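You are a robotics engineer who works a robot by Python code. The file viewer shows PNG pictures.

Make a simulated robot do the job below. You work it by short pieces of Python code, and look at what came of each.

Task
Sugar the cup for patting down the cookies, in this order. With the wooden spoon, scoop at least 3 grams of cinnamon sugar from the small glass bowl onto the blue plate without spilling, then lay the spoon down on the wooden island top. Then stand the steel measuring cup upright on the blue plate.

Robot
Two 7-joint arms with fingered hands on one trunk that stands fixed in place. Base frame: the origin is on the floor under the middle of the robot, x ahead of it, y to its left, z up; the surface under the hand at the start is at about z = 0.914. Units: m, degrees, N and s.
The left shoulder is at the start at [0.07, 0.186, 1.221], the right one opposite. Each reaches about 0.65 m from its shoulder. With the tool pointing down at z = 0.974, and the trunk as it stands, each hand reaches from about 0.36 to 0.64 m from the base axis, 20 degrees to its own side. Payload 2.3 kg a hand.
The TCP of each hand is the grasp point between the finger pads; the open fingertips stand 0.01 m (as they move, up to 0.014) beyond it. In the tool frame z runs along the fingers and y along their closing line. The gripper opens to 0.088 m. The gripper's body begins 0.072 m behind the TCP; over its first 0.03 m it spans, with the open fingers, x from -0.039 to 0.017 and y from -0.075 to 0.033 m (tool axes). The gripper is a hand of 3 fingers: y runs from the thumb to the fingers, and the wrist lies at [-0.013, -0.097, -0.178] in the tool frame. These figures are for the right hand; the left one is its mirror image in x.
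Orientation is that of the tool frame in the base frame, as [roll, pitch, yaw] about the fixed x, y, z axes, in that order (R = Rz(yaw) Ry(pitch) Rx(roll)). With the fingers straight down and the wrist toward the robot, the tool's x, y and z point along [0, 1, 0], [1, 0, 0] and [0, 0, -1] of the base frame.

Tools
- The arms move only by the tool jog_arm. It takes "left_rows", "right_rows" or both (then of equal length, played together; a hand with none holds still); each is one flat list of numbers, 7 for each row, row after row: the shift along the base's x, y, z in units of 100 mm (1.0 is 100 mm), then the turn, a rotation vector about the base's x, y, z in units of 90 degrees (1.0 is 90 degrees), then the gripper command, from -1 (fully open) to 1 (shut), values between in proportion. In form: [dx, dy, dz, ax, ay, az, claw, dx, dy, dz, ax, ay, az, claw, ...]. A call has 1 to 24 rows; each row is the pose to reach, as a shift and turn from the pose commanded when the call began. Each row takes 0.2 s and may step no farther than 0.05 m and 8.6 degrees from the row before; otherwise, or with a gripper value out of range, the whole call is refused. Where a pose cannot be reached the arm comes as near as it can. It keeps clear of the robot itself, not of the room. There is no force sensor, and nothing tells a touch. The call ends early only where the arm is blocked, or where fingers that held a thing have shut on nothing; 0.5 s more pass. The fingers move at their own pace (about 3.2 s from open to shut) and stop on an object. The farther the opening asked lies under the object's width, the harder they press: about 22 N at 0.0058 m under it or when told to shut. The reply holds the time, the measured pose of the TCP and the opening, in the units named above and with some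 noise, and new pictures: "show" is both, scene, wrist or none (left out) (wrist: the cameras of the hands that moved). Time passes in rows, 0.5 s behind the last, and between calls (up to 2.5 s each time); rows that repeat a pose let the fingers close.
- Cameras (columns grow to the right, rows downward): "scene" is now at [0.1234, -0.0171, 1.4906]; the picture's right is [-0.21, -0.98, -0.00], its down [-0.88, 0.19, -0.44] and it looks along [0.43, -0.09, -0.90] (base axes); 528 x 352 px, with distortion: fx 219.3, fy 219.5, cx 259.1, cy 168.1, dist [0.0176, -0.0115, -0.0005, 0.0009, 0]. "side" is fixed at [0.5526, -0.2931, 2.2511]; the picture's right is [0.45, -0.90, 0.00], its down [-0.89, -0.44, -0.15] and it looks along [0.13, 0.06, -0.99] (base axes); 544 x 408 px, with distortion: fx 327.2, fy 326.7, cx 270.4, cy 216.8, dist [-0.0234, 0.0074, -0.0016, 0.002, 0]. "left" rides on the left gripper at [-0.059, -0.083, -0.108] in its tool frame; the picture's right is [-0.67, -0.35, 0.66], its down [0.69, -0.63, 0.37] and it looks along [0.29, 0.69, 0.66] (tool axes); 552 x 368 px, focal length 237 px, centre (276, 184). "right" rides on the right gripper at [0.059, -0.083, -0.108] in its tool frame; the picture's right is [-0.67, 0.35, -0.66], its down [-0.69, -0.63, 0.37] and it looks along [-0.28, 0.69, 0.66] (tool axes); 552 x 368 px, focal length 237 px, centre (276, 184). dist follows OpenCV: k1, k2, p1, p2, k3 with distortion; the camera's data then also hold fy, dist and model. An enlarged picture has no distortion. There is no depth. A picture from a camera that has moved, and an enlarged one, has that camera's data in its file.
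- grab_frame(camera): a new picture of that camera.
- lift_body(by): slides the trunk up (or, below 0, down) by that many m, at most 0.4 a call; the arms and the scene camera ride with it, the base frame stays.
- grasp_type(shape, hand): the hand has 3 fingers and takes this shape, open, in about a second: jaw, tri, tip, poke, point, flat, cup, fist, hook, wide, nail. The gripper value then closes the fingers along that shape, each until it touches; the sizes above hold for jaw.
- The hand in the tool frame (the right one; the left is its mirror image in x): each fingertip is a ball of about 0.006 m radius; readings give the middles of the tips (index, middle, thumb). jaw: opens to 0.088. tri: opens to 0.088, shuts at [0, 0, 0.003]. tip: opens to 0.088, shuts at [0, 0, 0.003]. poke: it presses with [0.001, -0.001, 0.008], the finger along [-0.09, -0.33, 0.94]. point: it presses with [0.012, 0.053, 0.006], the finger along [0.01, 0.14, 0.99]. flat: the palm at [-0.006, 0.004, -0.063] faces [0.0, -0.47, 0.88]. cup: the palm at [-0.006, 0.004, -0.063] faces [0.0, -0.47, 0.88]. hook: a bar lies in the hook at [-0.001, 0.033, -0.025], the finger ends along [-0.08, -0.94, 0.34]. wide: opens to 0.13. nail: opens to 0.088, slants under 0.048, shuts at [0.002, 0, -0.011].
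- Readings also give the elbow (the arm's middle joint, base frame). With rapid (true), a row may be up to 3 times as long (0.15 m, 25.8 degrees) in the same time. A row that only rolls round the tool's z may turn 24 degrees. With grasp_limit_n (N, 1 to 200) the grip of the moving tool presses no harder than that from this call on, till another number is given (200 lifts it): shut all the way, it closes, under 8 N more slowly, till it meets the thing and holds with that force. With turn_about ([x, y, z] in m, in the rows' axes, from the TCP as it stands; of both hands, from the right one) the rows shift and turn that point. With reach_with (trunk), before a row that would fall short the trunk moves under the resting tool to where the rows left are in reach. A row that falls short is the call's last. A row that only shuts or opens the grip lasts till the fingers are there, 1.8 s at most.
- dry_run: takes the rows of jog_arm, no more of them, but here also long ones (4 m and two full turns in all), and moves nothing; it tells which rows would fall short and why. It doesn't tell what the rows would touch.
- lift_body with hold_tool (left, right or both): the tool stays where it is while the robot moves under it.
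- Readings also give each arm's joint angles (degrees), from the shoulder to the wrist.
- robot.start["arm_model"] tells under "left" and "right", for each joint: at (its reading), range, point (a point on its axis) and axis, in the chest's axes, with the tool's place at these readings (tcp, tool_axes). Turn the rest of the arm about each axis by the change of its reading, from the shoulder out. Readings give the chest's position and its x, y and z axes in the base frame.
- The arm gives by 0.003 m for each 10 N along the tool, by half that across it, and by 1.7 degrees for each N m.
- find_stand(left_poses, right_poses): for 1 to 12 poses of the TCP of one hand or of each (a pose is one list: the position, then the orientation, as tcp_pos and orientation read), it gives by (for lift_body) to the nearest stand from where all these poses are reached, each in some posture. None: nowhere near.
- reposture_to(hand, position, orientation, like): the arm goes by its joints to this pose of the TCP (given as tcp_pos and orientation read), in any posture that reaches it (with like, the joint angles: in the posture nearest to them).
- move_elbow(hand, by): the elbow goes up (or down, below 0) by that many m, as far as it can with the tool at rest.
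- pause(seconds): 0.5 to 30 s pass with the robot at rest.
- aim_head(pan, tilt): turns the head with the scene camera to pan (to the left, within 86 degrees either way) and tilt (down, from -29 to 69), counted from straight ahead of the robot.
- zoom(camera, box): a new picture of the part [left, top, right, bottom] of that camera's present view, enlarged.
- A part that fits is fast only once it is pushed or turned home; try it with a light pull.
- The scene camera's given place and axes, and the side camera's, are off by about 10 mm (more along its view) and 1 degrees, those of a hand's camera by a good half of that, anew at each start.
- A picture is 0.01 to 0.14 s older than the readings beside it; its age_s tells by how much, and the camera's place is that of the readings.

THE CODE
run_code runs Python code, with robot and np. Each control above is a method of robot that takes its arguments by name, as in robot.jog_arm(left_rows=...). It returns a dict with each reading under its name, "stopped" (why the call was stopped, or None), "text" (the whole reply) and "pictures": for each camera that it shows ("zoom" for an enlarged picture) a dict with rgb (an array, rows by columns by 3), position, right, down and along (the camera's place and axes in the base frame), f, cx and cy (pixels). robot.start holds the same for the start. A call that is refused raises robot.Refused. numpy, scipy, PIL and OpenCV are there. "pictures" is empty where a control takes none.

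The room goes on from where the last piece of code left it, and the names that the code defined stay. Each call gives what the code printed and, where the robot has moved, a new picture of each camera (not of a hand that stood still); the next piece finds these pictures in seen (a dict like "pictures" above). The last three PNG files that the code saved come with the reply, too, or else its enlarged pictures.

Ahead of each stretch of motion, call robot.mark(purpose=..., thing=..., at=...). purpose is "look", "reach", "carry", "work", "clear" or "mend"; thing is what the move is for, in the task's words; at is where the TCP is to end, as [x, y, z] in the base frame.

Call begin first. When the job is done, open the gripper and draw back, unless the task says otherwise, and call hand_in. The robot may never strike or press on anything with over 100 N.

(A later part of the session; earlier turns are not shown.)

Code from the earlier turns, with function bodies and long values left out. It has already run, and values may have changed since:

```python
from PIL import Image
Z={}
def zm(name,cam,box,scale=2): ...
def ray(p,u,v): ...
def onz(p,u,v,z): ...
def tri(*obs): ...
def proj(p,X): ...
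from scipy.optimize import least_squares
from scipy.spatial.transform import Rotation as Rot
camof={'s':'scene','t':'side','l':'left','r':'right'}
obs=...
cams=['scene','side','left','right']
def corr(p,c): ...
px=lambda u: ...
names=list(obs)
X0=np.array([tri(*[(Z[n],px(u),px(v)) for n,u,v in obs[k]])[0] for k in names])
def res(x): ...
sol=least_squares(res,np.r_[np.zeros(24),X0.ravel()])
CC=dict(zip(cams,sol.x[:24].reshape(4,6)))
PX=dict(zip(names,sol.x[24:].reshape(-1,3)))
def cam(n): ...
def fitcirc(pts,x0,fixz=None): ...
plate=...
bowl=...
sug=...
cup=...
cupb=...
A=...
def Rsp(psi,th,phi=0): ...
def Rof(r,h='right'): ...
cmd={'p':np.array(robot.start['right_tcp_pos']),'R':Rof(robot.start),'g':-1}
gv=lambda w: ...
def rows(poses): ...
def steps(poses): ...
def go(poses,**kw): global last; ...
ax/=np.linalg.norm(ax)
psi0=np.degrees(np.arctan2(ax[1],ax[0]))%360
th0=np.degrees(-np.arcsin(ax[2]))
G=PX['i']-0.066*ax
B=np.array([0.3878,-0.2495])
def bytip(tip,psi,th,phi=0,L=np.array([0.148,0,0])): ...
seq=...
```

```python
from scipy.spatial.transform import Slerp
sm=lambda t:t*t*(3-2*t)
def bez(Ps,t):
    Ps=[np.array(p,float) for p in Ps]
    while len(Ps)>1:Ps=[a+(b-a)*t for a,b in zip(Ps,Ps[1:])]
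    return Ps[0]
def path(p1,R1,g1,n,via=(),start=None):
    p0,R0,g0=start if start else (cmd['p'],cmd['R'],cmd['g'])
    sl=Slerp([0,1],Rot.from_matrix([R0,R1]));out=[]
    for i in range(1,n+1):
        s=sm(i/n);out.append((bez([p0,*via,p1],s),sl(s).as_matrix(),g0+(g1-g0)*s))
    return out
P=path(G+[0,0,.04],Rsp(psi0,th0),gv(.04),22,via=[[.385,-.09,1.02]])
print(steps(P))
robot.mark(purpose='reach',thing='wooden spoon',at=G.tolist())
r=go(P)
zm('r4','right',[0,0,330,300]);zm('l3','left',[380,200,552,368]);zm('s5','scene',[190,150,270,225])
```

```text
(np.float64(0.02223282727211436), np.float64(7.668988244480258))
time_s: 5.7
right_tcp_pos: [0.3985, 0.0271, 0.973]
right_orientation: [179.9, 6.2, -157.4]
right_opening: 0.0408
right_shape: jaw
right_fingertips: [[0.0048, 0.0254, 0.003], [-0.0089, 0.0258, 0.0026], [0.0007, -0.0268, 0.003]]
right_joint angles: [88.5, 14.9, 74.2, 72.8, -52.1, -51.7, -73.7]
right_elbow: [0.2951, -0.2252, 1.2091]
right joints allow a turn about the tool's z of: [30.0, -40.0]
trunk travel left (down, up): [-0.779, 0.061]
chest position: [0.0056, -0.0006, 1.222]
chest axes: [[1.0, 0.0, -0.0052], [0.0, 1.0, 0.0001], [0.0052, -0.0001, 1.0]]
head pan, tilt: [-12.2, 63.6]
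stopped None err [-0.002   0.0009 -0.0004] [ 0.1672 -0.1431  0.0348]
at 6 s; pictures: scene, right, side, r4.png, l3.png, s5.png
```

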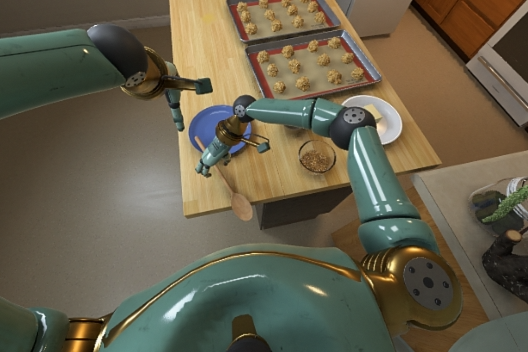

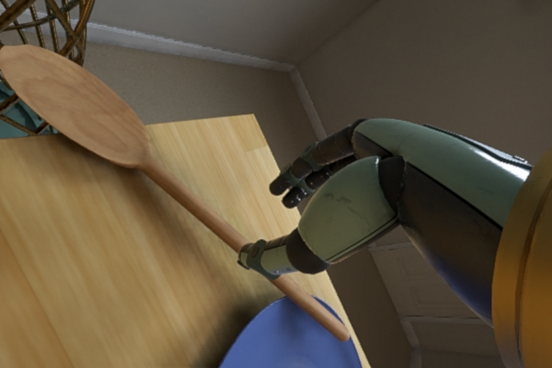

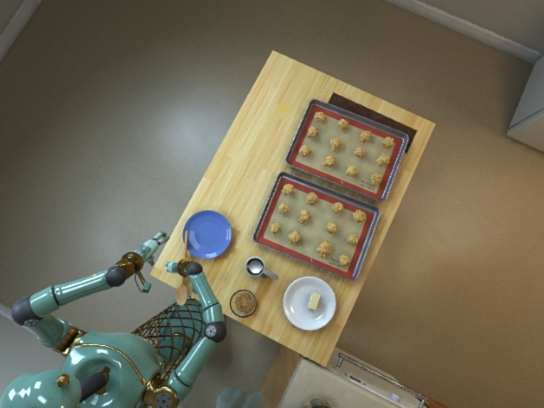

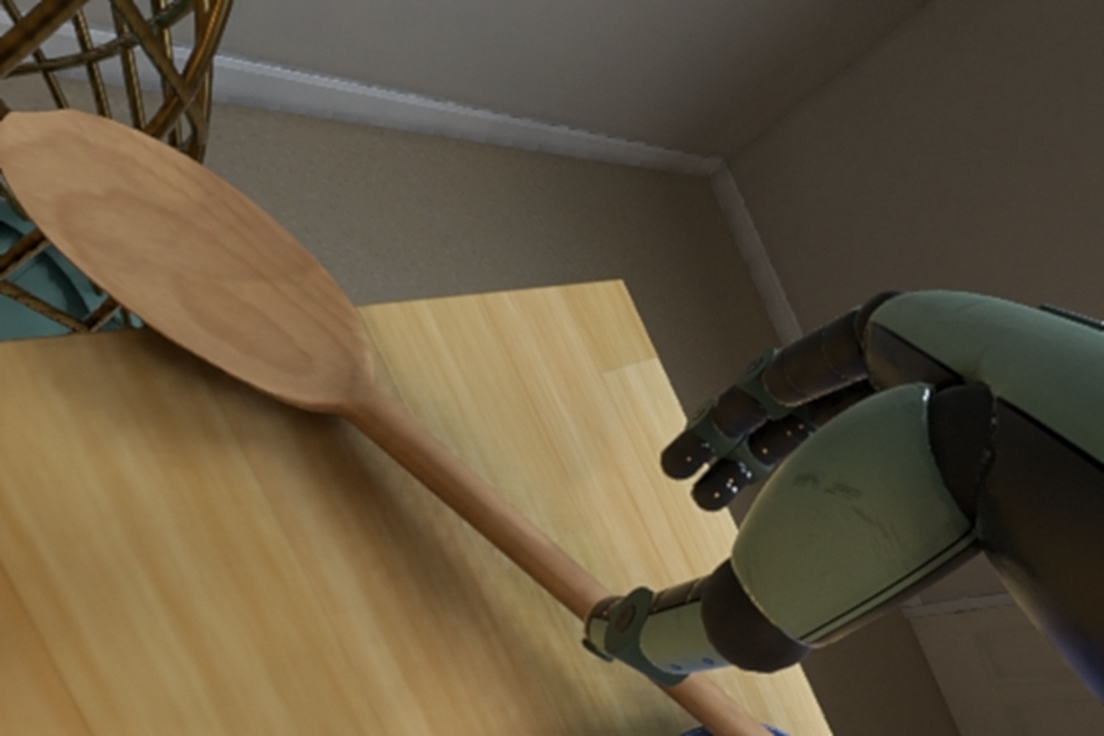

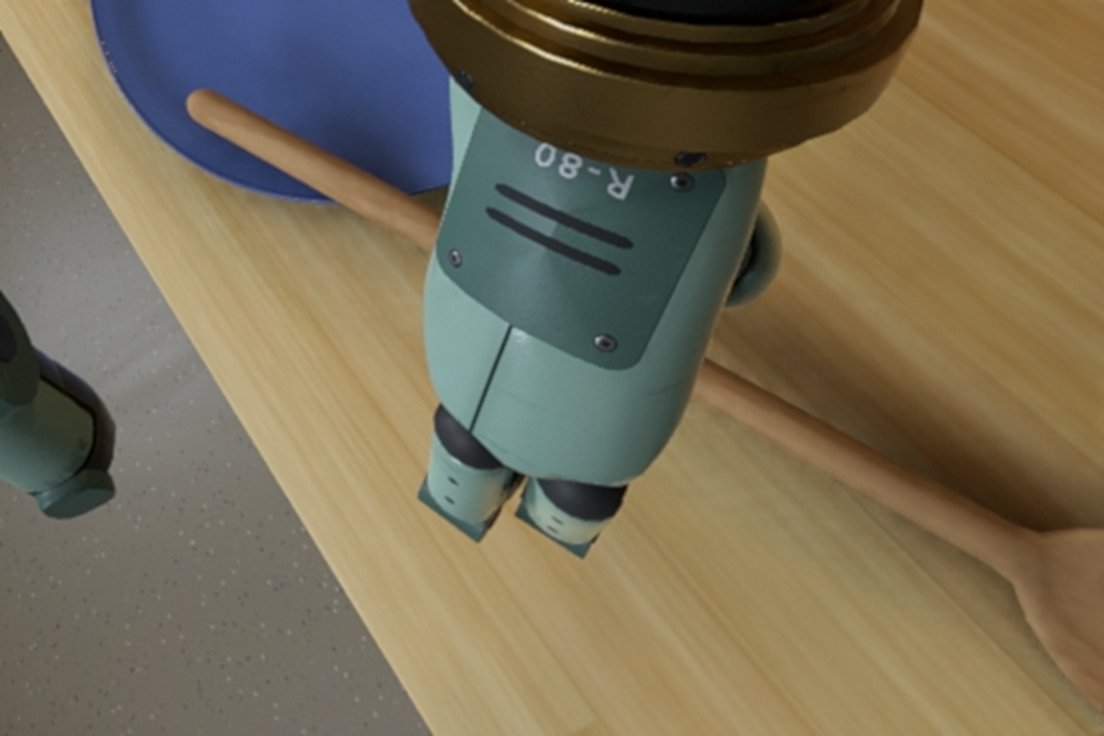

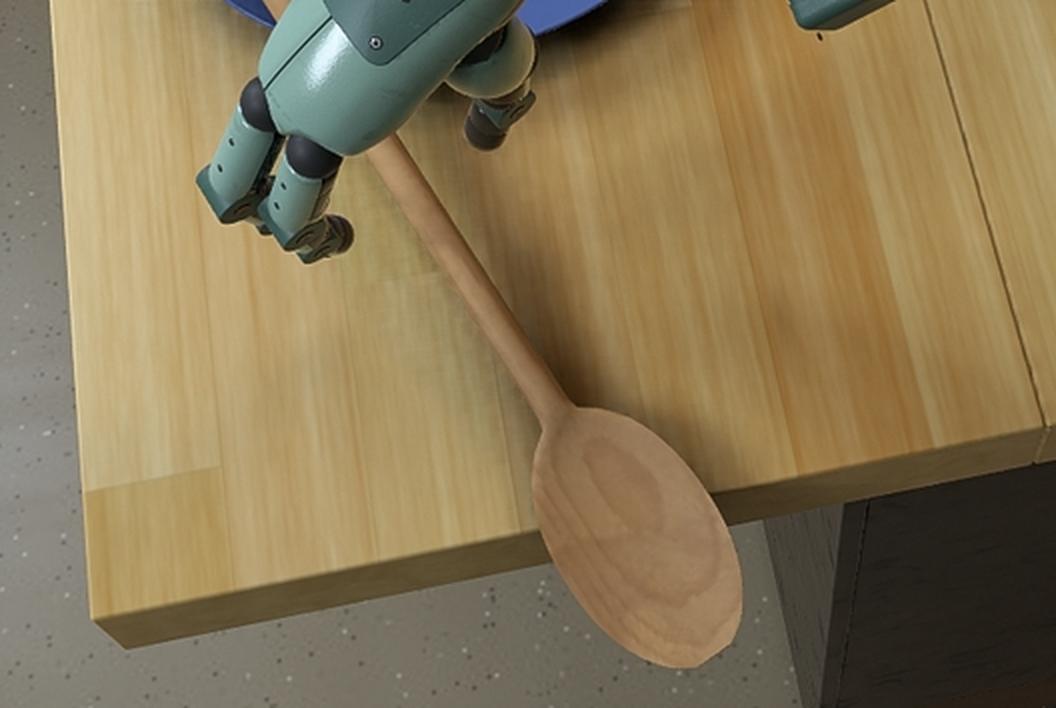

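```python
Z['r5']=seen['right']
def corr(p,c):
    M=np.c_[p['right'],p['down'],p['along']];q=dict(p)
    q['position']=p['position']+M@c[:3]
    M2=M@Rot.from_rotvec(c[3:]).as_matrix()
    q['right'],q['down'],q['along']=M2.T
    return q
obs['C']+=[('r4',623,279),('s5',92,620)]
obs['E']+=[('r4',603,373),('s5',220,466)]
obs['K']=[('r4',657,358),('s5',84,492),('t2',235,388),('s1',286,566)]
obs['D']+=[('s5',1042,427)]
obs['h']+=[('r5',341*2+.5,333*2+.5),('l3',206,108)]
obs['i']+=[('r4',358,398),('s5',558,418),('l3',1026,557)]
obs['k']=[('r4',72,110),('s5',697,667),('s3',603,633),('t3',447,692)]
obs['m']=[('r4',10,113),('s5',731,644),('s3',659,595),('t3',518,701)]
obs['j']+=[('r4',41,111)]
tipsw=lambda r:np.array(r['right_tcp_pos'])+np.array(r['right_fingertips'])@Rof(r).T
T1=tipsw(r);T0=tipsw(robot.start)
known=[('r4',680,461,T1[0]),('r4',711,493,T1[1]),('s5',485,131,T1[2]),('s5',335,234,T1[0]),('r1',893,66,T0[0]),('r1',936,113,T0[1])]
def BA():
    global CC,PX,sol
    names=list(obs)
    X0=np.array([tri(*[(Z[n],px(u),px(v)) for n,u,v in obs[k]])[0] for k in names])
    def res(x):
        C=dict(zip(cams,x[:24].reshape(4,6)));X=x[24:].reshape(-1,3);r=[]
        for k,P in zip(names,X):
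            for n,u,v in obs[k]:
                s=np.hypot(.7,Z[n]['f']*0.0005/np.linalg.norm(P-Z[n]['position']))
                r+=list((proj(corr(Z[n],C[camof[n[0]]]),P)[0]-[px(u),px(v)])/s)
            if k.isupper(): r.append((P[2]-0.914)/0.001)
        for n,u,v,P in known:
            s=np.hypot(.7,Z[n]['f']*0.0008/np.linalg.norm(P-Z[n]['position']))
            r+=list((proj(corr(Z[n],C[camof[n[0]]]),P)[0]-[px(u),px(v)])/s)
        for c in cams:
            s=1 if c in('scene','side') else .55
            r+=list(C[c][:3]/(np.array([.006,.006,.01])*s))+list(C[c][3:]/(np.radians(.7)*s))
        return np.array(r)
    sol=least_squares(res,np.r_[np.zeros(24),X0.ravel()],loss='soft_l1',x_scale=.01)
    CC=dict(zip(cams,sol.x[:24].reshape(4,6)));PX=dict(zip(names,sol.x[24:].reshape(-1,3)))
    print(sol.cost,len(sol.fun),np.abs(sol.fun).max())
    for c in cams:print(c,CC[c][:3],np.degrees(CC[c][3:]))
    for k in names:print(k,PX[k],tri(*[(cam(n),px(u),px(v)) for n,u,v in obs[k]])[1].__repr__().replace('np.float64',''))
BA()
# handle axis from silhouettes
cl=[('r4',450,481),('r4',570,583),('r4',715,707),('r4',390,426),('s5',400,178),('s5',470,280),('s5',535,380),('l1',620,385),('l1',800,486),('l1',980,584),('t2',527,240),('t2',512.5,400),('t2',502.5,520),('l3',740,400),('l3',900,490),('l3',350,187),('r2',40,232)]
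def rl(x):
    A=np.array([.34,x[0],x[1]]);Bq=np.array([.53,x[2],x[3]]);out=[]
    for n,u,v in cl:
        o,d=ray(cam(n),px(u),px(v));nn=np.cross(d,Bq-A);out.append((A-o)@nn/np.linalg.norm(nn))
    return np.array(out)
s=least_squares(rl,[0,.926,.08,.948],x_scale=.01);print(s.x,s.fun*1000);HL=s.x
# head outline
ol={'r4':[(130,126),(200,164),(260,207),(320,260),(355,307),(372,345),(310,411),(250,386),(190,353),(140,320),(80,271),(30,218),(2,170)],
's3':[(440,203),(500,225),(560,270),(625,348),(665,430),(678,510),(672,565),(560,634),(500,609),(440,562),(390,500),(340,405),(328,330),(334,275)],
't3':[(470,183),(425,232),(392,287),(368,380),(362,470),(370,560),(390,625),(420,672),(560,678),(600,628),(635,540),(649,430),(644,330),(630,255),(605,203)]}
import matplotlib;matplotlib.use('Agg');import matplotlib.pyplot as plt
A=np.array([.34,HL[0],HL[1]]);ax=A-np.array([.53,HL[2],HL[3]]);ax/=np.linalg.norm(ax)
psi0=np.degrees(np.arctan2(ax[1],ax[0]))%360;th0=np.degrees(-np.arcsin(ax[2]));print(psi0,th0)
R0=Rsp(psi0,th0)
for k in 'hijkm':print(k,R0.T@(PX[k]-A))
```

```text
29.022529013597868 171 2.7249382569321723
scene [ 0.0061 -0.0022 -0.0129] [ 0.2007  0.8221 -0.0989]
side [-0.0005 -0.0019  0.0068] [ 0.3058 -0.2836  0.2381]
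left [ 0.0038  0.0033 -0.002 ] [0.0656 0.5601 0.3397]
right [ 0.0006  0.0074 -0.0008] [0.0894 0.1802 0.2884]
A [ 0.6253 -0.1106  0.9135] [(0.0003), (0.0007), (0.0009), (0.0011), (0.0014), (0.0003)]
B [ 0.5568 -0.1449  0.9139] [(0.0027), (0.0005), (0.001), (0.0006), (0.0005), (0.0012)]
C [0.307  0.1378 0.9139] [(0.0003), (0.0007), (0.0006), (0.0008), (0.0005)]
D [ 0.3052 -0.1435  0.9137] [(0.0002), (0.0001), (0.0005), (0.0004)]
E [0.3448 0.0986 0.9143] [(0.0001), (0.0014), (0.0003), (0.0002), (0.0011)]
F [ 0.3491 -0.3968  0.9143] [(0.0002), (0.0002)]
g [ 0.5251 -0.3324  0.9512] [(0.0003), (0.0002), (0.0005), (0.0002)]
h [0.5261 0.0757 0.9465] [(0.0009), (0.0005), (0.0002), (0.001), (0.0002), (0.0006), (0.0005)]
i [ 0.3344 -0.0027  0.9259] [(0.0009), (0.0011), (0.0004), (0.0002), (0.0001), (0.0004), (0.0005), (0.0003)]
j [ 0.2577 -0.0335  0.9192] [(0.0017), (0.0002), (0.0014), (0.0014), (0.0013)]
K [0.3451 0.1372 0.9139] [(0.0003), (0.0002), (0.0005), (0.0005)]
k [ 0.2557 -0.0279  0.9187] [(0.0002), (0.0002), (0.0003), (0.0005)]
m [ 0.2596 -0.0386  0.9205] [(0.0001), (0.0001), (0.0001), (0.0003)]
[-0.0003  0.9256  0.0777  0.9471] [-0.3966 -0.0367  0.3082  0.1985  0.1814 -0.5085 -0.2816  0.2651  0.8751  0.3989 -0.7674 -0.0347  0.1529 -0.3963  0.0658 -0.173   0.1458]
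Traceback (most recent call last):
  File "code9", line 56, in <module>
    import matplotlib;matplotlib.use('Agg');import matplotlib.pyplot as plt
    ^^^^^^^^^^^^^^^^^
ModuleNotFoundError: No module named 'matplotlib'
at 6 s; pictures: none, as the robot has not moved
```

```python
from PIL import ImageDraw
def overlay(n,pts=(),balls=(),lines=(),name=None):
    c=cam(n);im=Image.fromarray(c['rgb']);im=im.resize((im.width*2,im.height*2),Image.LANCZOS);d=ImageDraw.Draw(im)
    for P in pts:
        u,v=proj(c,P)[0]*2+.5;d.line([u-4,v,u+4,v],fill=(255,0,0));d.line([u,v-4,u,v+4],fill=(255,0,0))
    for P in balls:
        w=P-c['position'];w/=np.linalg.norm(w);e1=np.cross(w,[1,.3,.2]);e1/=np.linalg.norm(e1);e2=np.cross(w,e1);t=np.linspace(0,2*np.pi,40)[:,None]
        d.line([tuple(q) for q in proj(c,P+.006*(np.cos(t)*e1+np.sin(t)*e2))*2+.5],fill=(255,255,0))
    for L in lines:d.line([tuple(q) for q in proj(c,np.array(L))*2+.5],fill=(0,255,0))
    im.save((name or n)+'.png')
TL=np.array(r['left_tcp_pos'])+np.array(r['left_fingertips'])@Rof(r,'left').T
zm('r6','right',[220,165,340,285]);overlay('r6',balls=T1)
zm('l4','left',[200,140,350,330]);overlay('l4',balls=TL)
zm('s6','scene',[165,100,250,185]);overlay('s6',balls=list(TL)+list(T1))
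```

```text
at 6 s; pictures: r6.png, l4.png, s6.png
```

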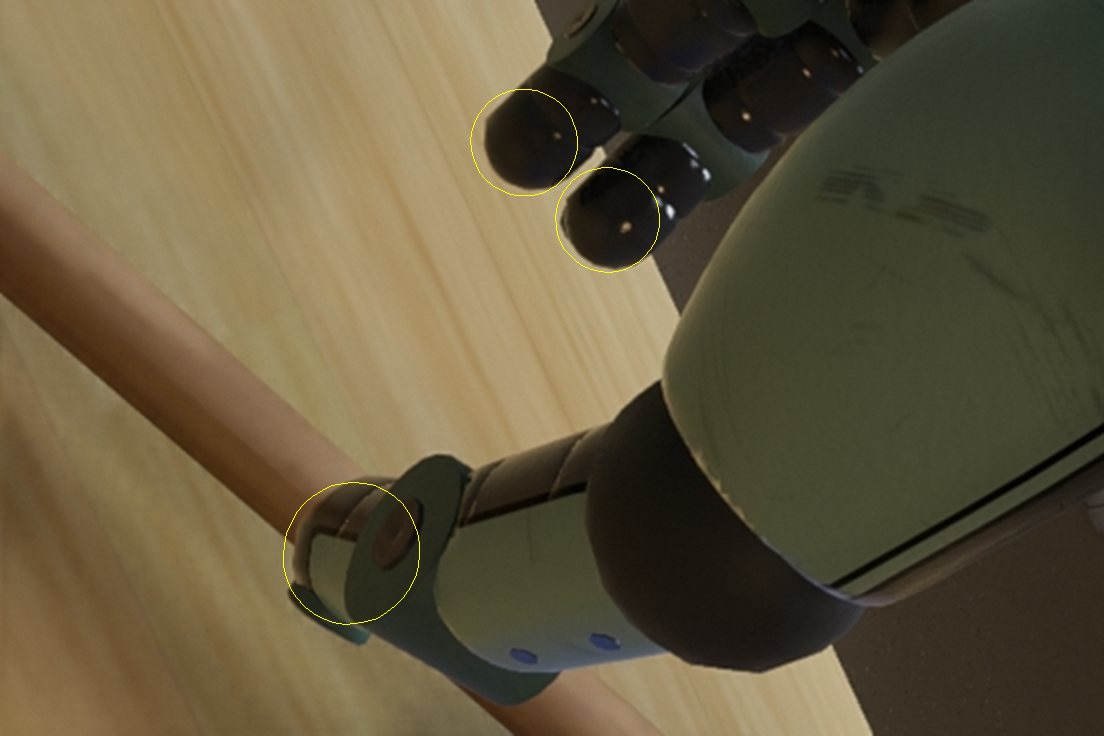

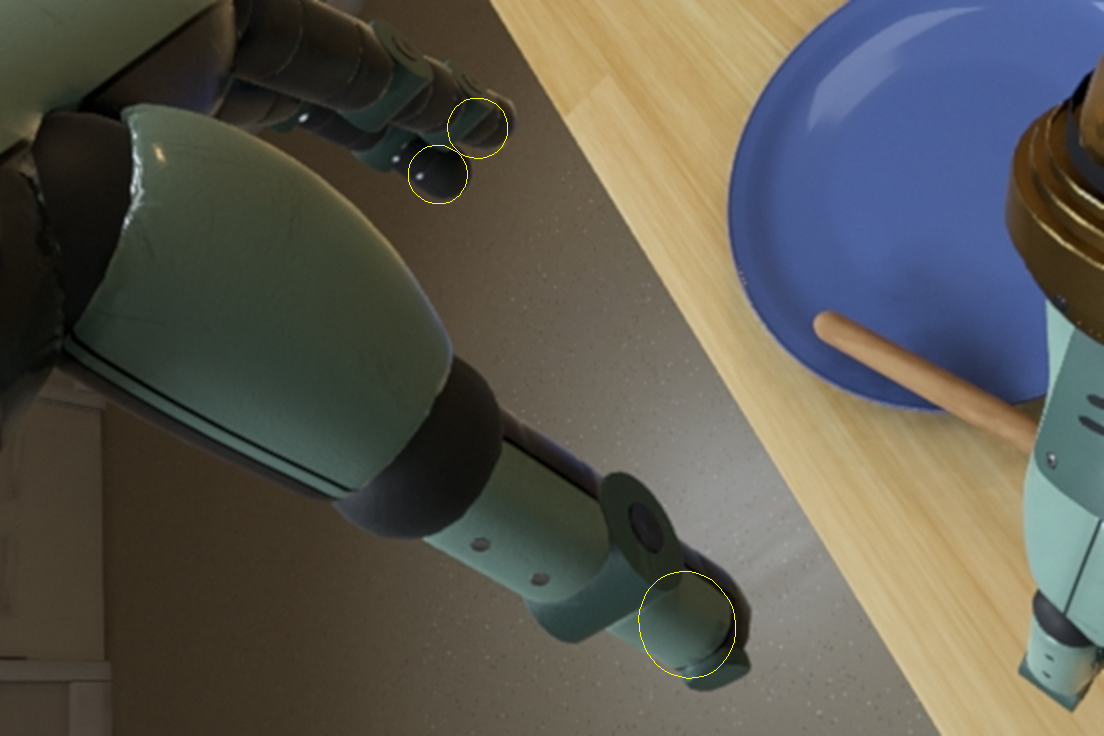

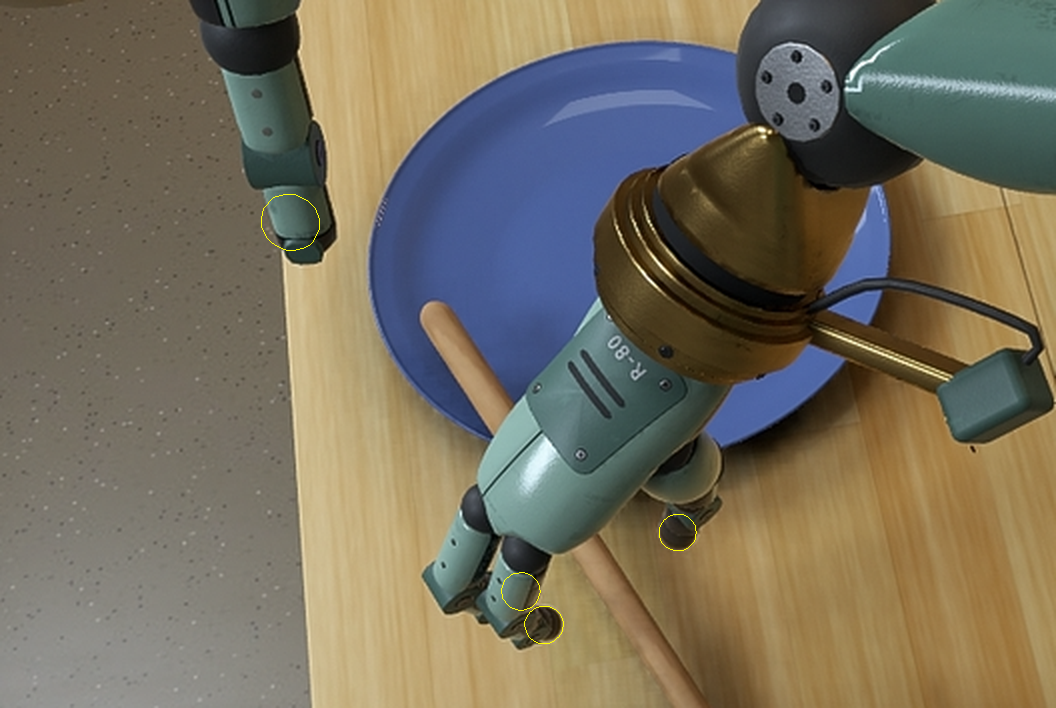

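```python
known=[('r6',531,142,T1[0]),('r6',610,220,T1[1]),('r6',353,552,T1[2]),('s5',485,131,T1[2]),('s5',335,234,T1[0]),('r1',893,66,T0[0]),('r1',936,113,T0[1]),
('l4',487,122,TL[0]),('l4',441,171,TL[1]),('l4',703,620,TL[2]),('s6',303,222,TL[2])]
BA()
s=least_squares(rl,[0,.926,.08,.948],x_scale=.01);print(s.x,np.abs(s.fun).max());HL=s.x
A=np.array([.34,HL[0],HL[1]]);ax=A-np.array([.53,HL[2],HL[3]]);ax/=np.linalg.norm(ax)
psi0=np.degrees(np.arctan2(ax[1],ax[0]))%360;th0=np.degrees(-np.arcsin(ax[2]));print(psi0,th0)
R0=Rsp(psi0,th0);N=A+ax*((PX['i']-A)@ax)
for k in 'hijkm':print(k,R0.T@(PX[k]-N))
def onplane(n,u,v,P,nn):
    o,d=ray(cam(n),px(u),px(v));return o+d*((P-o)@nn)/(d@nn)
def headpts(x):
    R=Rsp(psi0,th0+x[1],x[0]);P=N+R[:,2]*x[2]
    return np.array([R.T@(onplane(n,u,v,P,R[:,2])-P) for n in ol for u,v in ol[n]])
def rh(x):
    Q=headpts(x);a=np.arctan2(Q[:,1]/.022,(Q[:,0]-.042)/.042);rr=np.hypot(Q[:,1]/.022,(Q[:,0]-.042)/.042)
    M=np.c_[[np.cos(k*a) for k in range(5)]+[np.sin(a)]].T;c=np.linalg.lstsq(M,rr,rcond=None)[0]
    R=Rsp(psi0,th0+x[1],x[0]);P=N+R[:,2]*x[2]
    return np.r_[(rr-M@c)*25,[(PX[k]-P)@R[:,2]*300 for k in 'km']]
s=least_squares(rh,[0,0,0],x_scale=[1,1,.001]);print('roll,pitch,off',s.x,s.fun.std());HP=s.x
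Q=headpts(s.x);print(Q[np.argsort(Q[:,0])][:,:2].T*1000)
for nm,d,x0 in[('plate',plate,[.56,0,.93,.1]),('bowl',bowl,[.38,-.22,.96,.055]),('sugar',sug,[.38,-.22,.93,.04]),('cup',cup,[.52,-.22,.95,.04]),('cupb',cupb,[.52,-.22,.92,.025])]:print(nm,fitcirc(d,x0))
zm('t4','side',[222,282,266,324])
```

```text
31.40984574242582 181 2.75247731984848
scene [ 0.0038 -0.0023 -0.0139] [ 0.1988  1.0105 -0.1946]
side [-0.0003 -0.0024  0.0048] [ 0.3134 -0.2797  0.2047]
left [ 0.0013  0.0042 -0.0009] [0.0953 0.8945 0.141 ]
right [ 0.0007  0.0076 -0.0007] [0.1657 0.1953 0.2657]
A [ 0.6257 -0.1104  0.9135] [(0.0002), (0.0007), (0.0009), (0.0012), (0.0015), (0.0004)]
B [ 0.5572 -0.1449  0.914 ] [(0.0027), (0.0005), (0.001), (0.0005), (0.0006), (0.0011)]
C [0.3068 0.138  0.9139] [(0.0004), (0.0008), (0.0006), (0.0008), (0.0005)]
D [ 0.3053 -0.1436  0.9136] [(0.0002), (0.0001), (0.0005), (0.0004)]
E [0.3447 0.0989 0.9142] [(0.0002), (0.0014), (0.0004), (0.0002), (0.0011)]
F [ 0.3494 -0.3976  0.9145] [(0.0001), (0.0001)]
g [ 0.5256 -0.3326  0.9517] [(0.0005), (0.0004), (0.0005), (0.0006)]
h [0.5263 0.0761 0.9461] [(0.0008), (0.0005), (0.0002), (0.0011), (0.0002), (0.0005), (0.0005)]
i [ 0.3345 -0.0024  0.9256] [(0.001), (0.0012), (0.0005), (0.0003), (0.0002), (0.0004), (0.0005), (0.0002)]
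j [ 0.2576 -0.0334  0.9189] [(0.0017), (0.0003), (0.0014), (0.0014), (0.0013)]
K [0.3449 0.1375 0.9139] [(0.0002), (0.0002), (0.0004), (0.0004)]
k [ 0.2556 -0.0277  0.9184] [(0.0002), (0.0002), (0.0002), (0.0005)]
m [ 0.2595 -0.0385  0.9202] [(0.0001), (0.0001), (0.0), (0.0002)]
[-0.      0.9253  0.0781  0.9466] 0.000914369320008319
202.3380520116961 5.927567033546955
h [-0.2084 -0.0004  0.0001]
i [ 0.     -0.0001 -0.0009]
j [ 0.0831  0.0005 -0.0028]
k [ 0.0828  0.0064 -0.0023]
m [ 0.0831 -0.005  -0.0042]
roll,pitch,off [ 8.1134 -1.3513 -0.0022] 0.42632735884572975
[[  3.5149   3.9643   5.0862   5.1024   5.1733   8.3603  12.1997  12.6549  12.7321  14.5882  14.8216  18.8184  21.1895  24.061   24.8636  26.3915
   27.3272  33.437   35.91    36.236   39.3372  43.5425  45.2027  48.9222  49.8759  51.0844  56.4035  57.2577  60.8806  61.1396  63.5997  64.9743
   69.7005  70.41    71.2943  73.2675  73.3832  76.7608  78.6851  79.0004  79.9974  80.4155]
 [-13.3149   9.9325 -12.6583  10.7968 -11.3848  14.6318  16.6861  16.8279 -17.5063 -17.8976 -18.3803  20.4638  21.3654 -20.8592  22.08   -21.5066
  -22.1328  24.1787  23.9992 -22.9608 -23.0773  23.7105 -23.8421 -23.0335  23.6886  23.1178 -22.3159  22.3199 -21.6212 -21.1101  21.0599  19.6864
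   18.1916 -17.8064 -17.0411  16.8132 -15.8489  13.3115 -11.9448  12.1053  11.1828  -9.8481]]
plate (array([0.5557, 0.0025, 0.934 , 0.0987]), np.float64(0.0019892676470123494), np.float64(0.0008341705186815648))
bowl (array([ 0.3815, -0.2538,  0.9692,  0.0525]), np.float64(0.0014998211116001026), np.float64(0.000708020795044233))
sugar (array([ 0.3819, -0.254 ,  0.9329,  0.0396]), np.float64(0.0018308893776866966), np.float64(0.000820004557693093))
cup (array([ 0.5268, -0.2299,  0.9532,  0.0383]), np.float64(0.0013118450415260732), np.float64(0.000613223505468717))
cupb (array([ 0.5262, -0.2303,  0.9169,  0.027 ]), np.float64(0.0011857851379232787), np.float64(0.0006946739268305054))
at 6 s; pictures: t4.png
```

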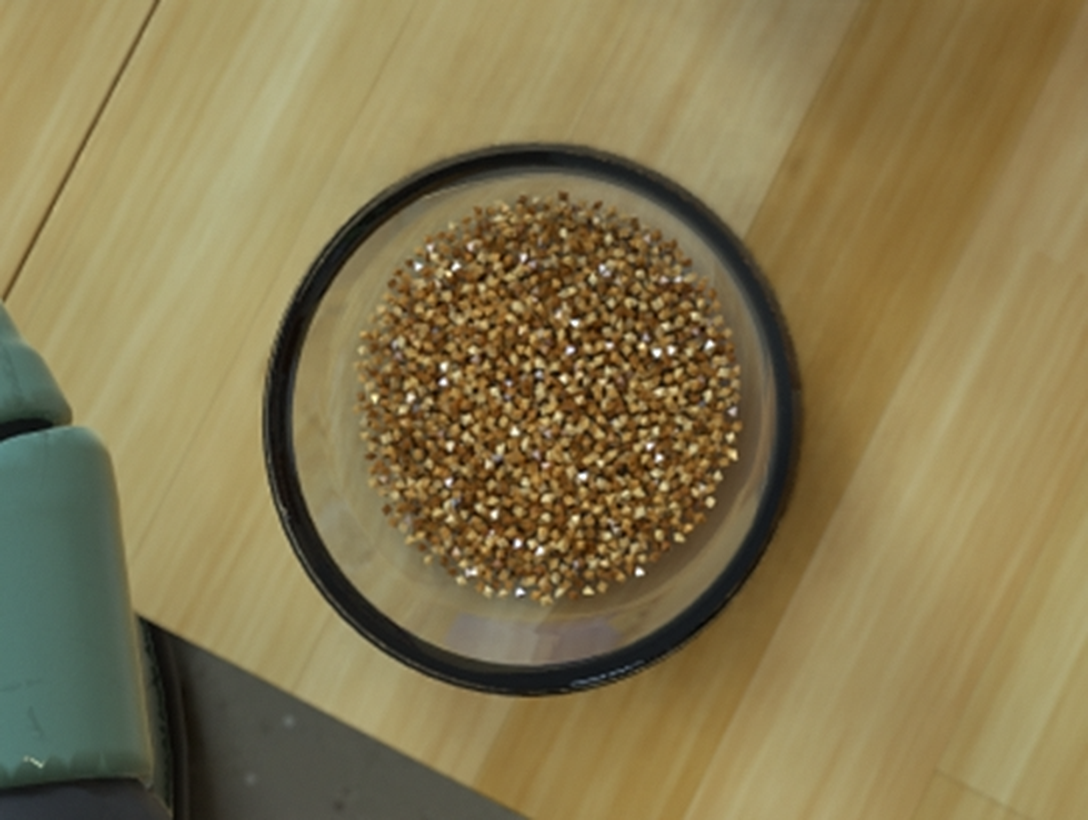

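```python
G=N-0.066*ax;Rg=Rsp(psi0,th0,8)
off=np.array([0.0015,-0.0007,0.0003])
Gt=G-Rg@[0,-0.0005,0.0025]
P=path(Gt+off,Rg,gv(.034),6);print(Gt,steps(P))
robot.mark(purpose='reach',thing='wooden spoon',at=Gt.tolist())
r=go(P)
T=tipsw(r);print([Rg.T@(t-G) for t in T])
zm('r7','right',[150,100,380,300]);overlay('r7',balls=T,lines=[[N,N-.2*ax]])
zm('s7','scene',[190,150,270,225]);overlay('s7',balls=T,lines=[[N,N-.2*ax]])
```

```text
[0.3947 0.0234 0.9339] (np.float64(0.009542590178637747), np.float64(1.9327995529626523))
time_s: 7.3
right_tcp_pos: [0.3946, 0.0265, 0.9339]
right_orientation: [-172.2, 5.8, -157.2]
right_opening: 0.0339
right_shape: jaw
right_fingertips: [[0.0059, 0.0208, 0.0031], [-0.0094, 0.023, 0.0018], [0.0006, -0.0226, 0.0038]]
right_joint angles: [87.7, 10.3, 68.0, 73.0, -60.1, -47.2, -66.0]
right_elbow: [0.2951, -0.2061, 1.2036]
right joints allow a turn about the tool's z of: [20.0, -30.0]
trunk travel left (down, up): [-0.779, 0.061]
chest position: [0.0065, -0.0002, 1.2219]
chest axes: [[1.0, 0.0, -0.0052], [0.0, 1.0, -0.0003], [0.0052, 0.0003, 1.0]]
head pan, tilt: [-12.2, 63.6]
stopped None err [-0.0016  0.0038 -0.0003] [0.1348 0.1942 0.4824]
[array([0.0049, 0.0242, 0.0002]), array([-0.0103,  0.0265, -0.0011]), array([-0.0007, -0.0192,  0.0011])]
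at 7 s; pictures: scene, right, side, r7.png, s7.png
```

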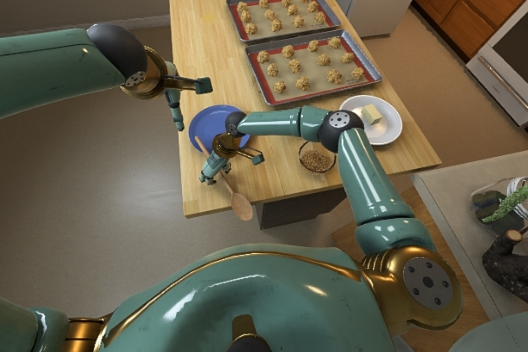

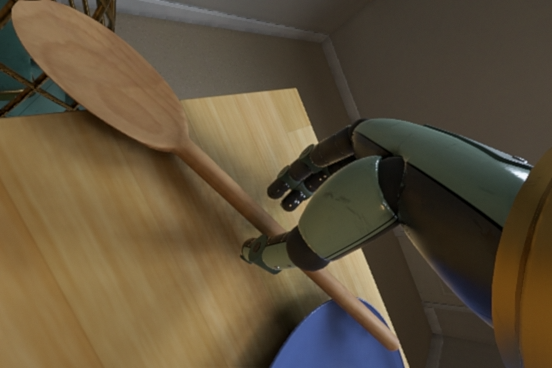

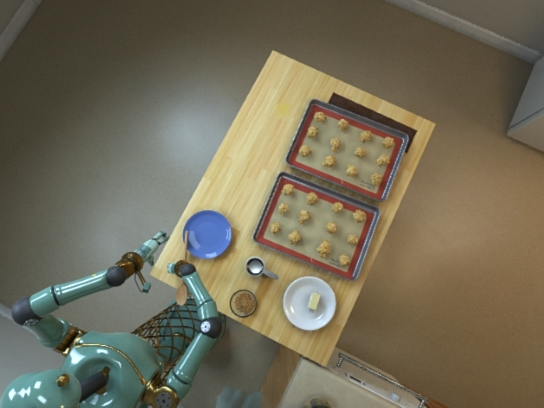

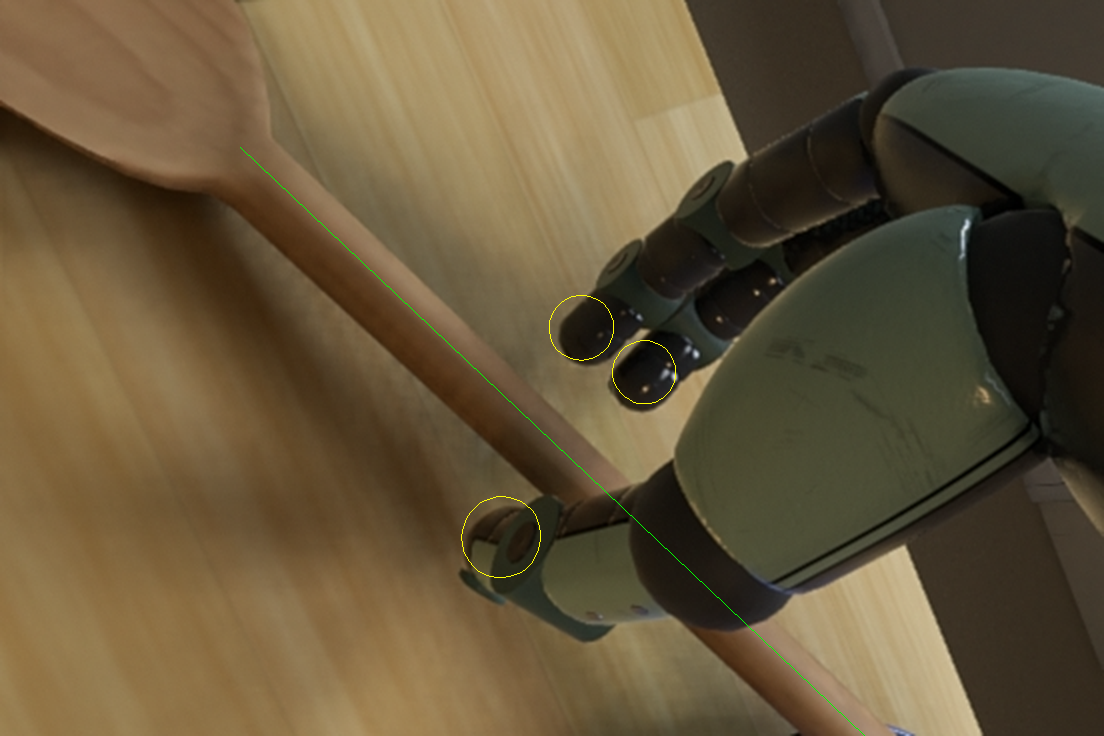

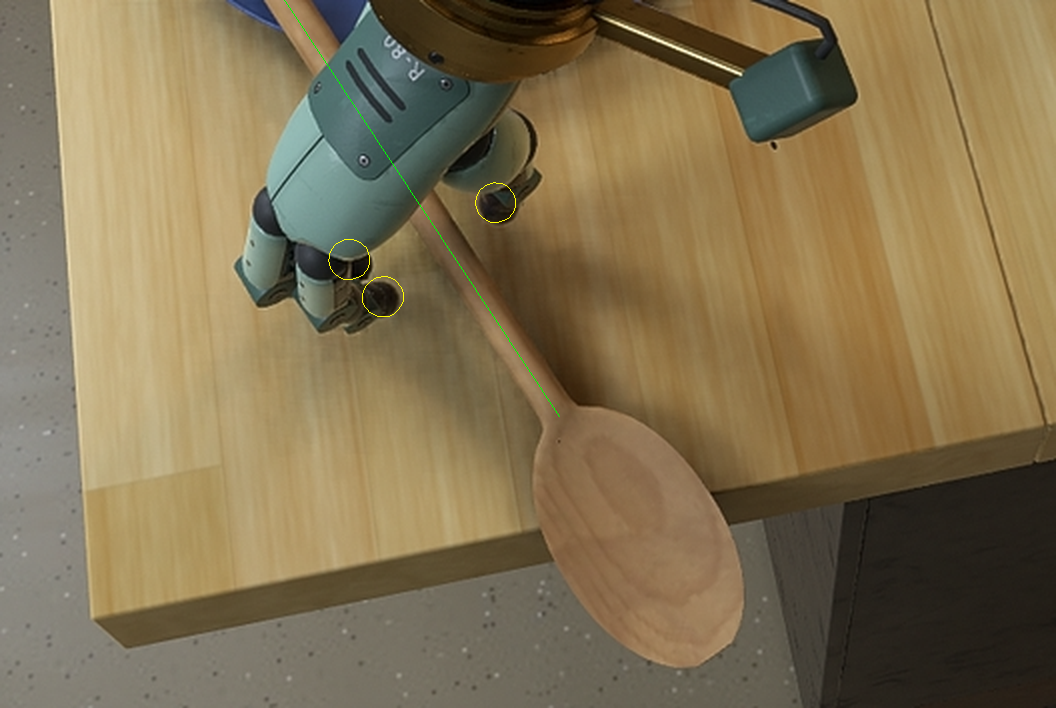

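```python
p=cmd['p']-Rg[:,1]*0.002
r=go([(p,Rg,gv(.026)),(p,Rg,gv(.018)),(p,Rg,1),(p,Rg,1)])
T=tipsw(r);print([Rg.T@(t-G) for t in T])
zm('r7','right',[150,100,380,300]);overlay('r7',balls=T,lines=[[N,N-.2*ax]])
zm('s7','scene',[190,150,270,225]);overlay('s7',balls=T,lines=[[N,N-.2*ax]])
```

```text
time_s: 9.2
right_tcp_pos: [0.3952, 0.0256, 0.9381]
right_orientation: [-172.1, 6.0, -157.3]
right_opening: 0.0095
right_shape: jaw
right_fingertips: [[0.0056, 0.0067, 0.0022], [-0.0096, 0.0091, 0.0015], [0.0012, -0.0035, -0.0007]]
right_joint angles: [88.0, 10.8, 68.3, 73.0, -59.8, -47.6, -66.4]
right_elbow: [0.2989, -0.2079, 1.2065]
right joints allow a turn about the tool's z of: [20.0, -30.0]
trunk travel left (down, up): [-0.779, 0.061]
chest position: [0.0042, 0.001, 1.2209]
chest axes: [[1.0, 0.0001, -0.0035], [-0.0001, 1.0, -0.0006], [0.0035, 0.0006, 1.0]]
head pan, tilt: [-12.2, 63.6]
stopped None err [-0.0017  0.0048  0.0036] [ 0.1196 -0.0288  0.3723]
[array([ 0.0039,  0.0085, -0.0046]), array([-0.0113,  0.0109, -0.0053]), array([-0.0006, -0.0017, -0.0075])]
at 9 s; pictures: scene, right, side, r7.png, s7.png
```

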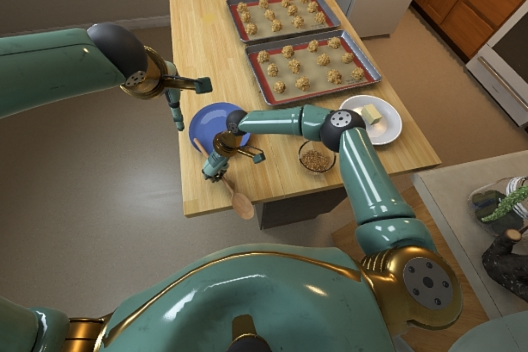

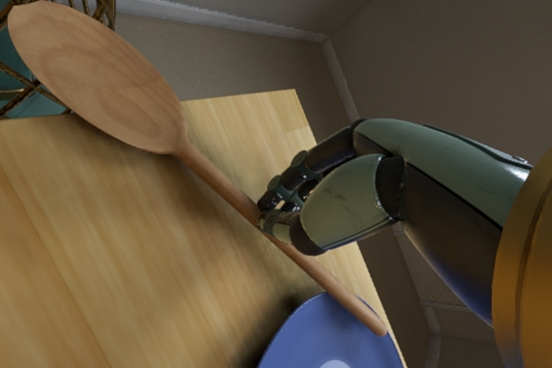

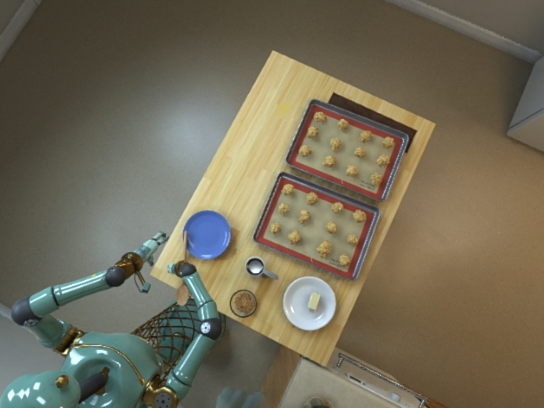

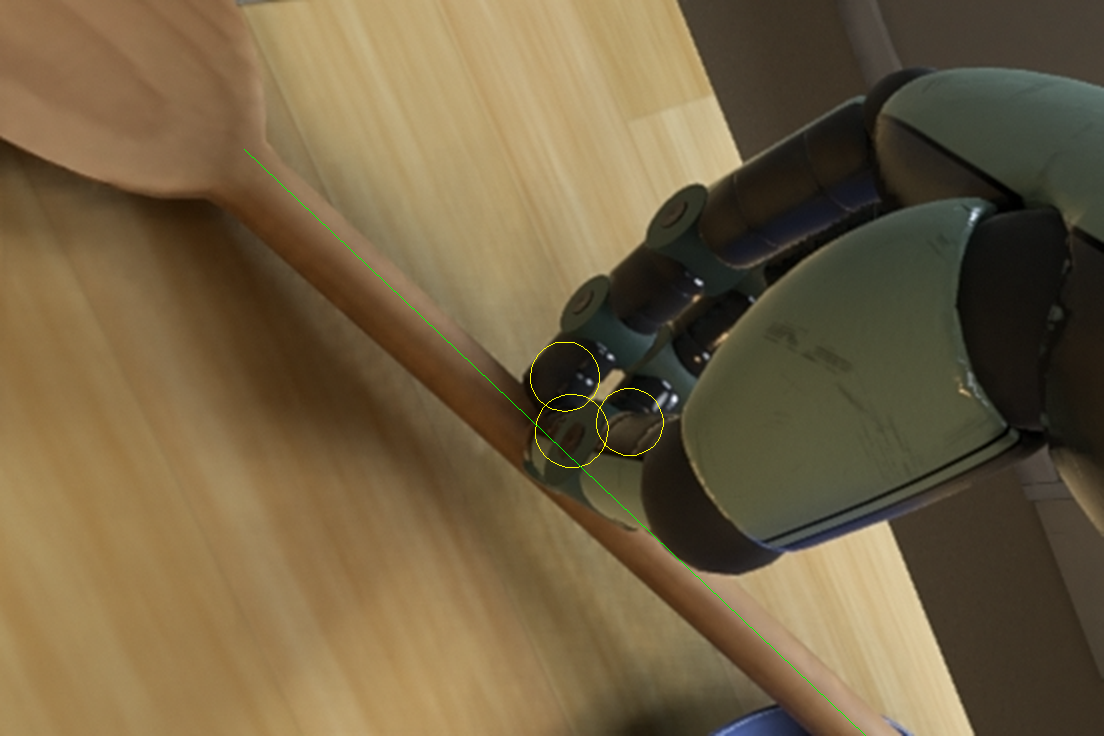

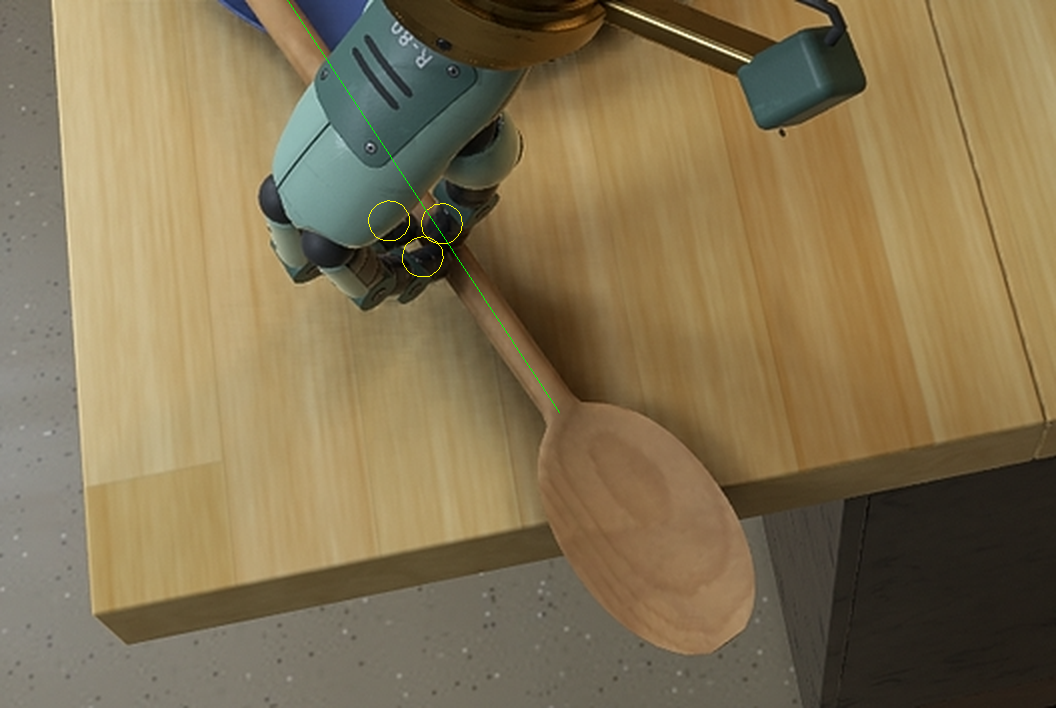

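```python
B=np.array([0.3817,-0.2539]);PL=np.array([0.5557,0.0025]);CU=np.array([0.5265,-0.2301])
def circ(c,z,rad): t=np.linspace(0,2*np.pi,72);return np.c_[c[0]+rad*np.cos(t),c[1]+rad*np.sin(t),0*t+z]
zm('s8','scene',[170,90,290,230]);overlay('s8',lines=[circ(PL,.934,.0987),[N,N-.21*ax]])
zm('l5','left',[310,110,552,368]);overlay('l5',lines=[circ(PL,.934,.0987),[N,N-.21*ax]])
zm('r8','right',[230,180,430,368]);overlay('r8',lines=[[N,N-.21*ax]])
```

```text
at 9 s; pictures: s8.png, l5.png, r8.png
```

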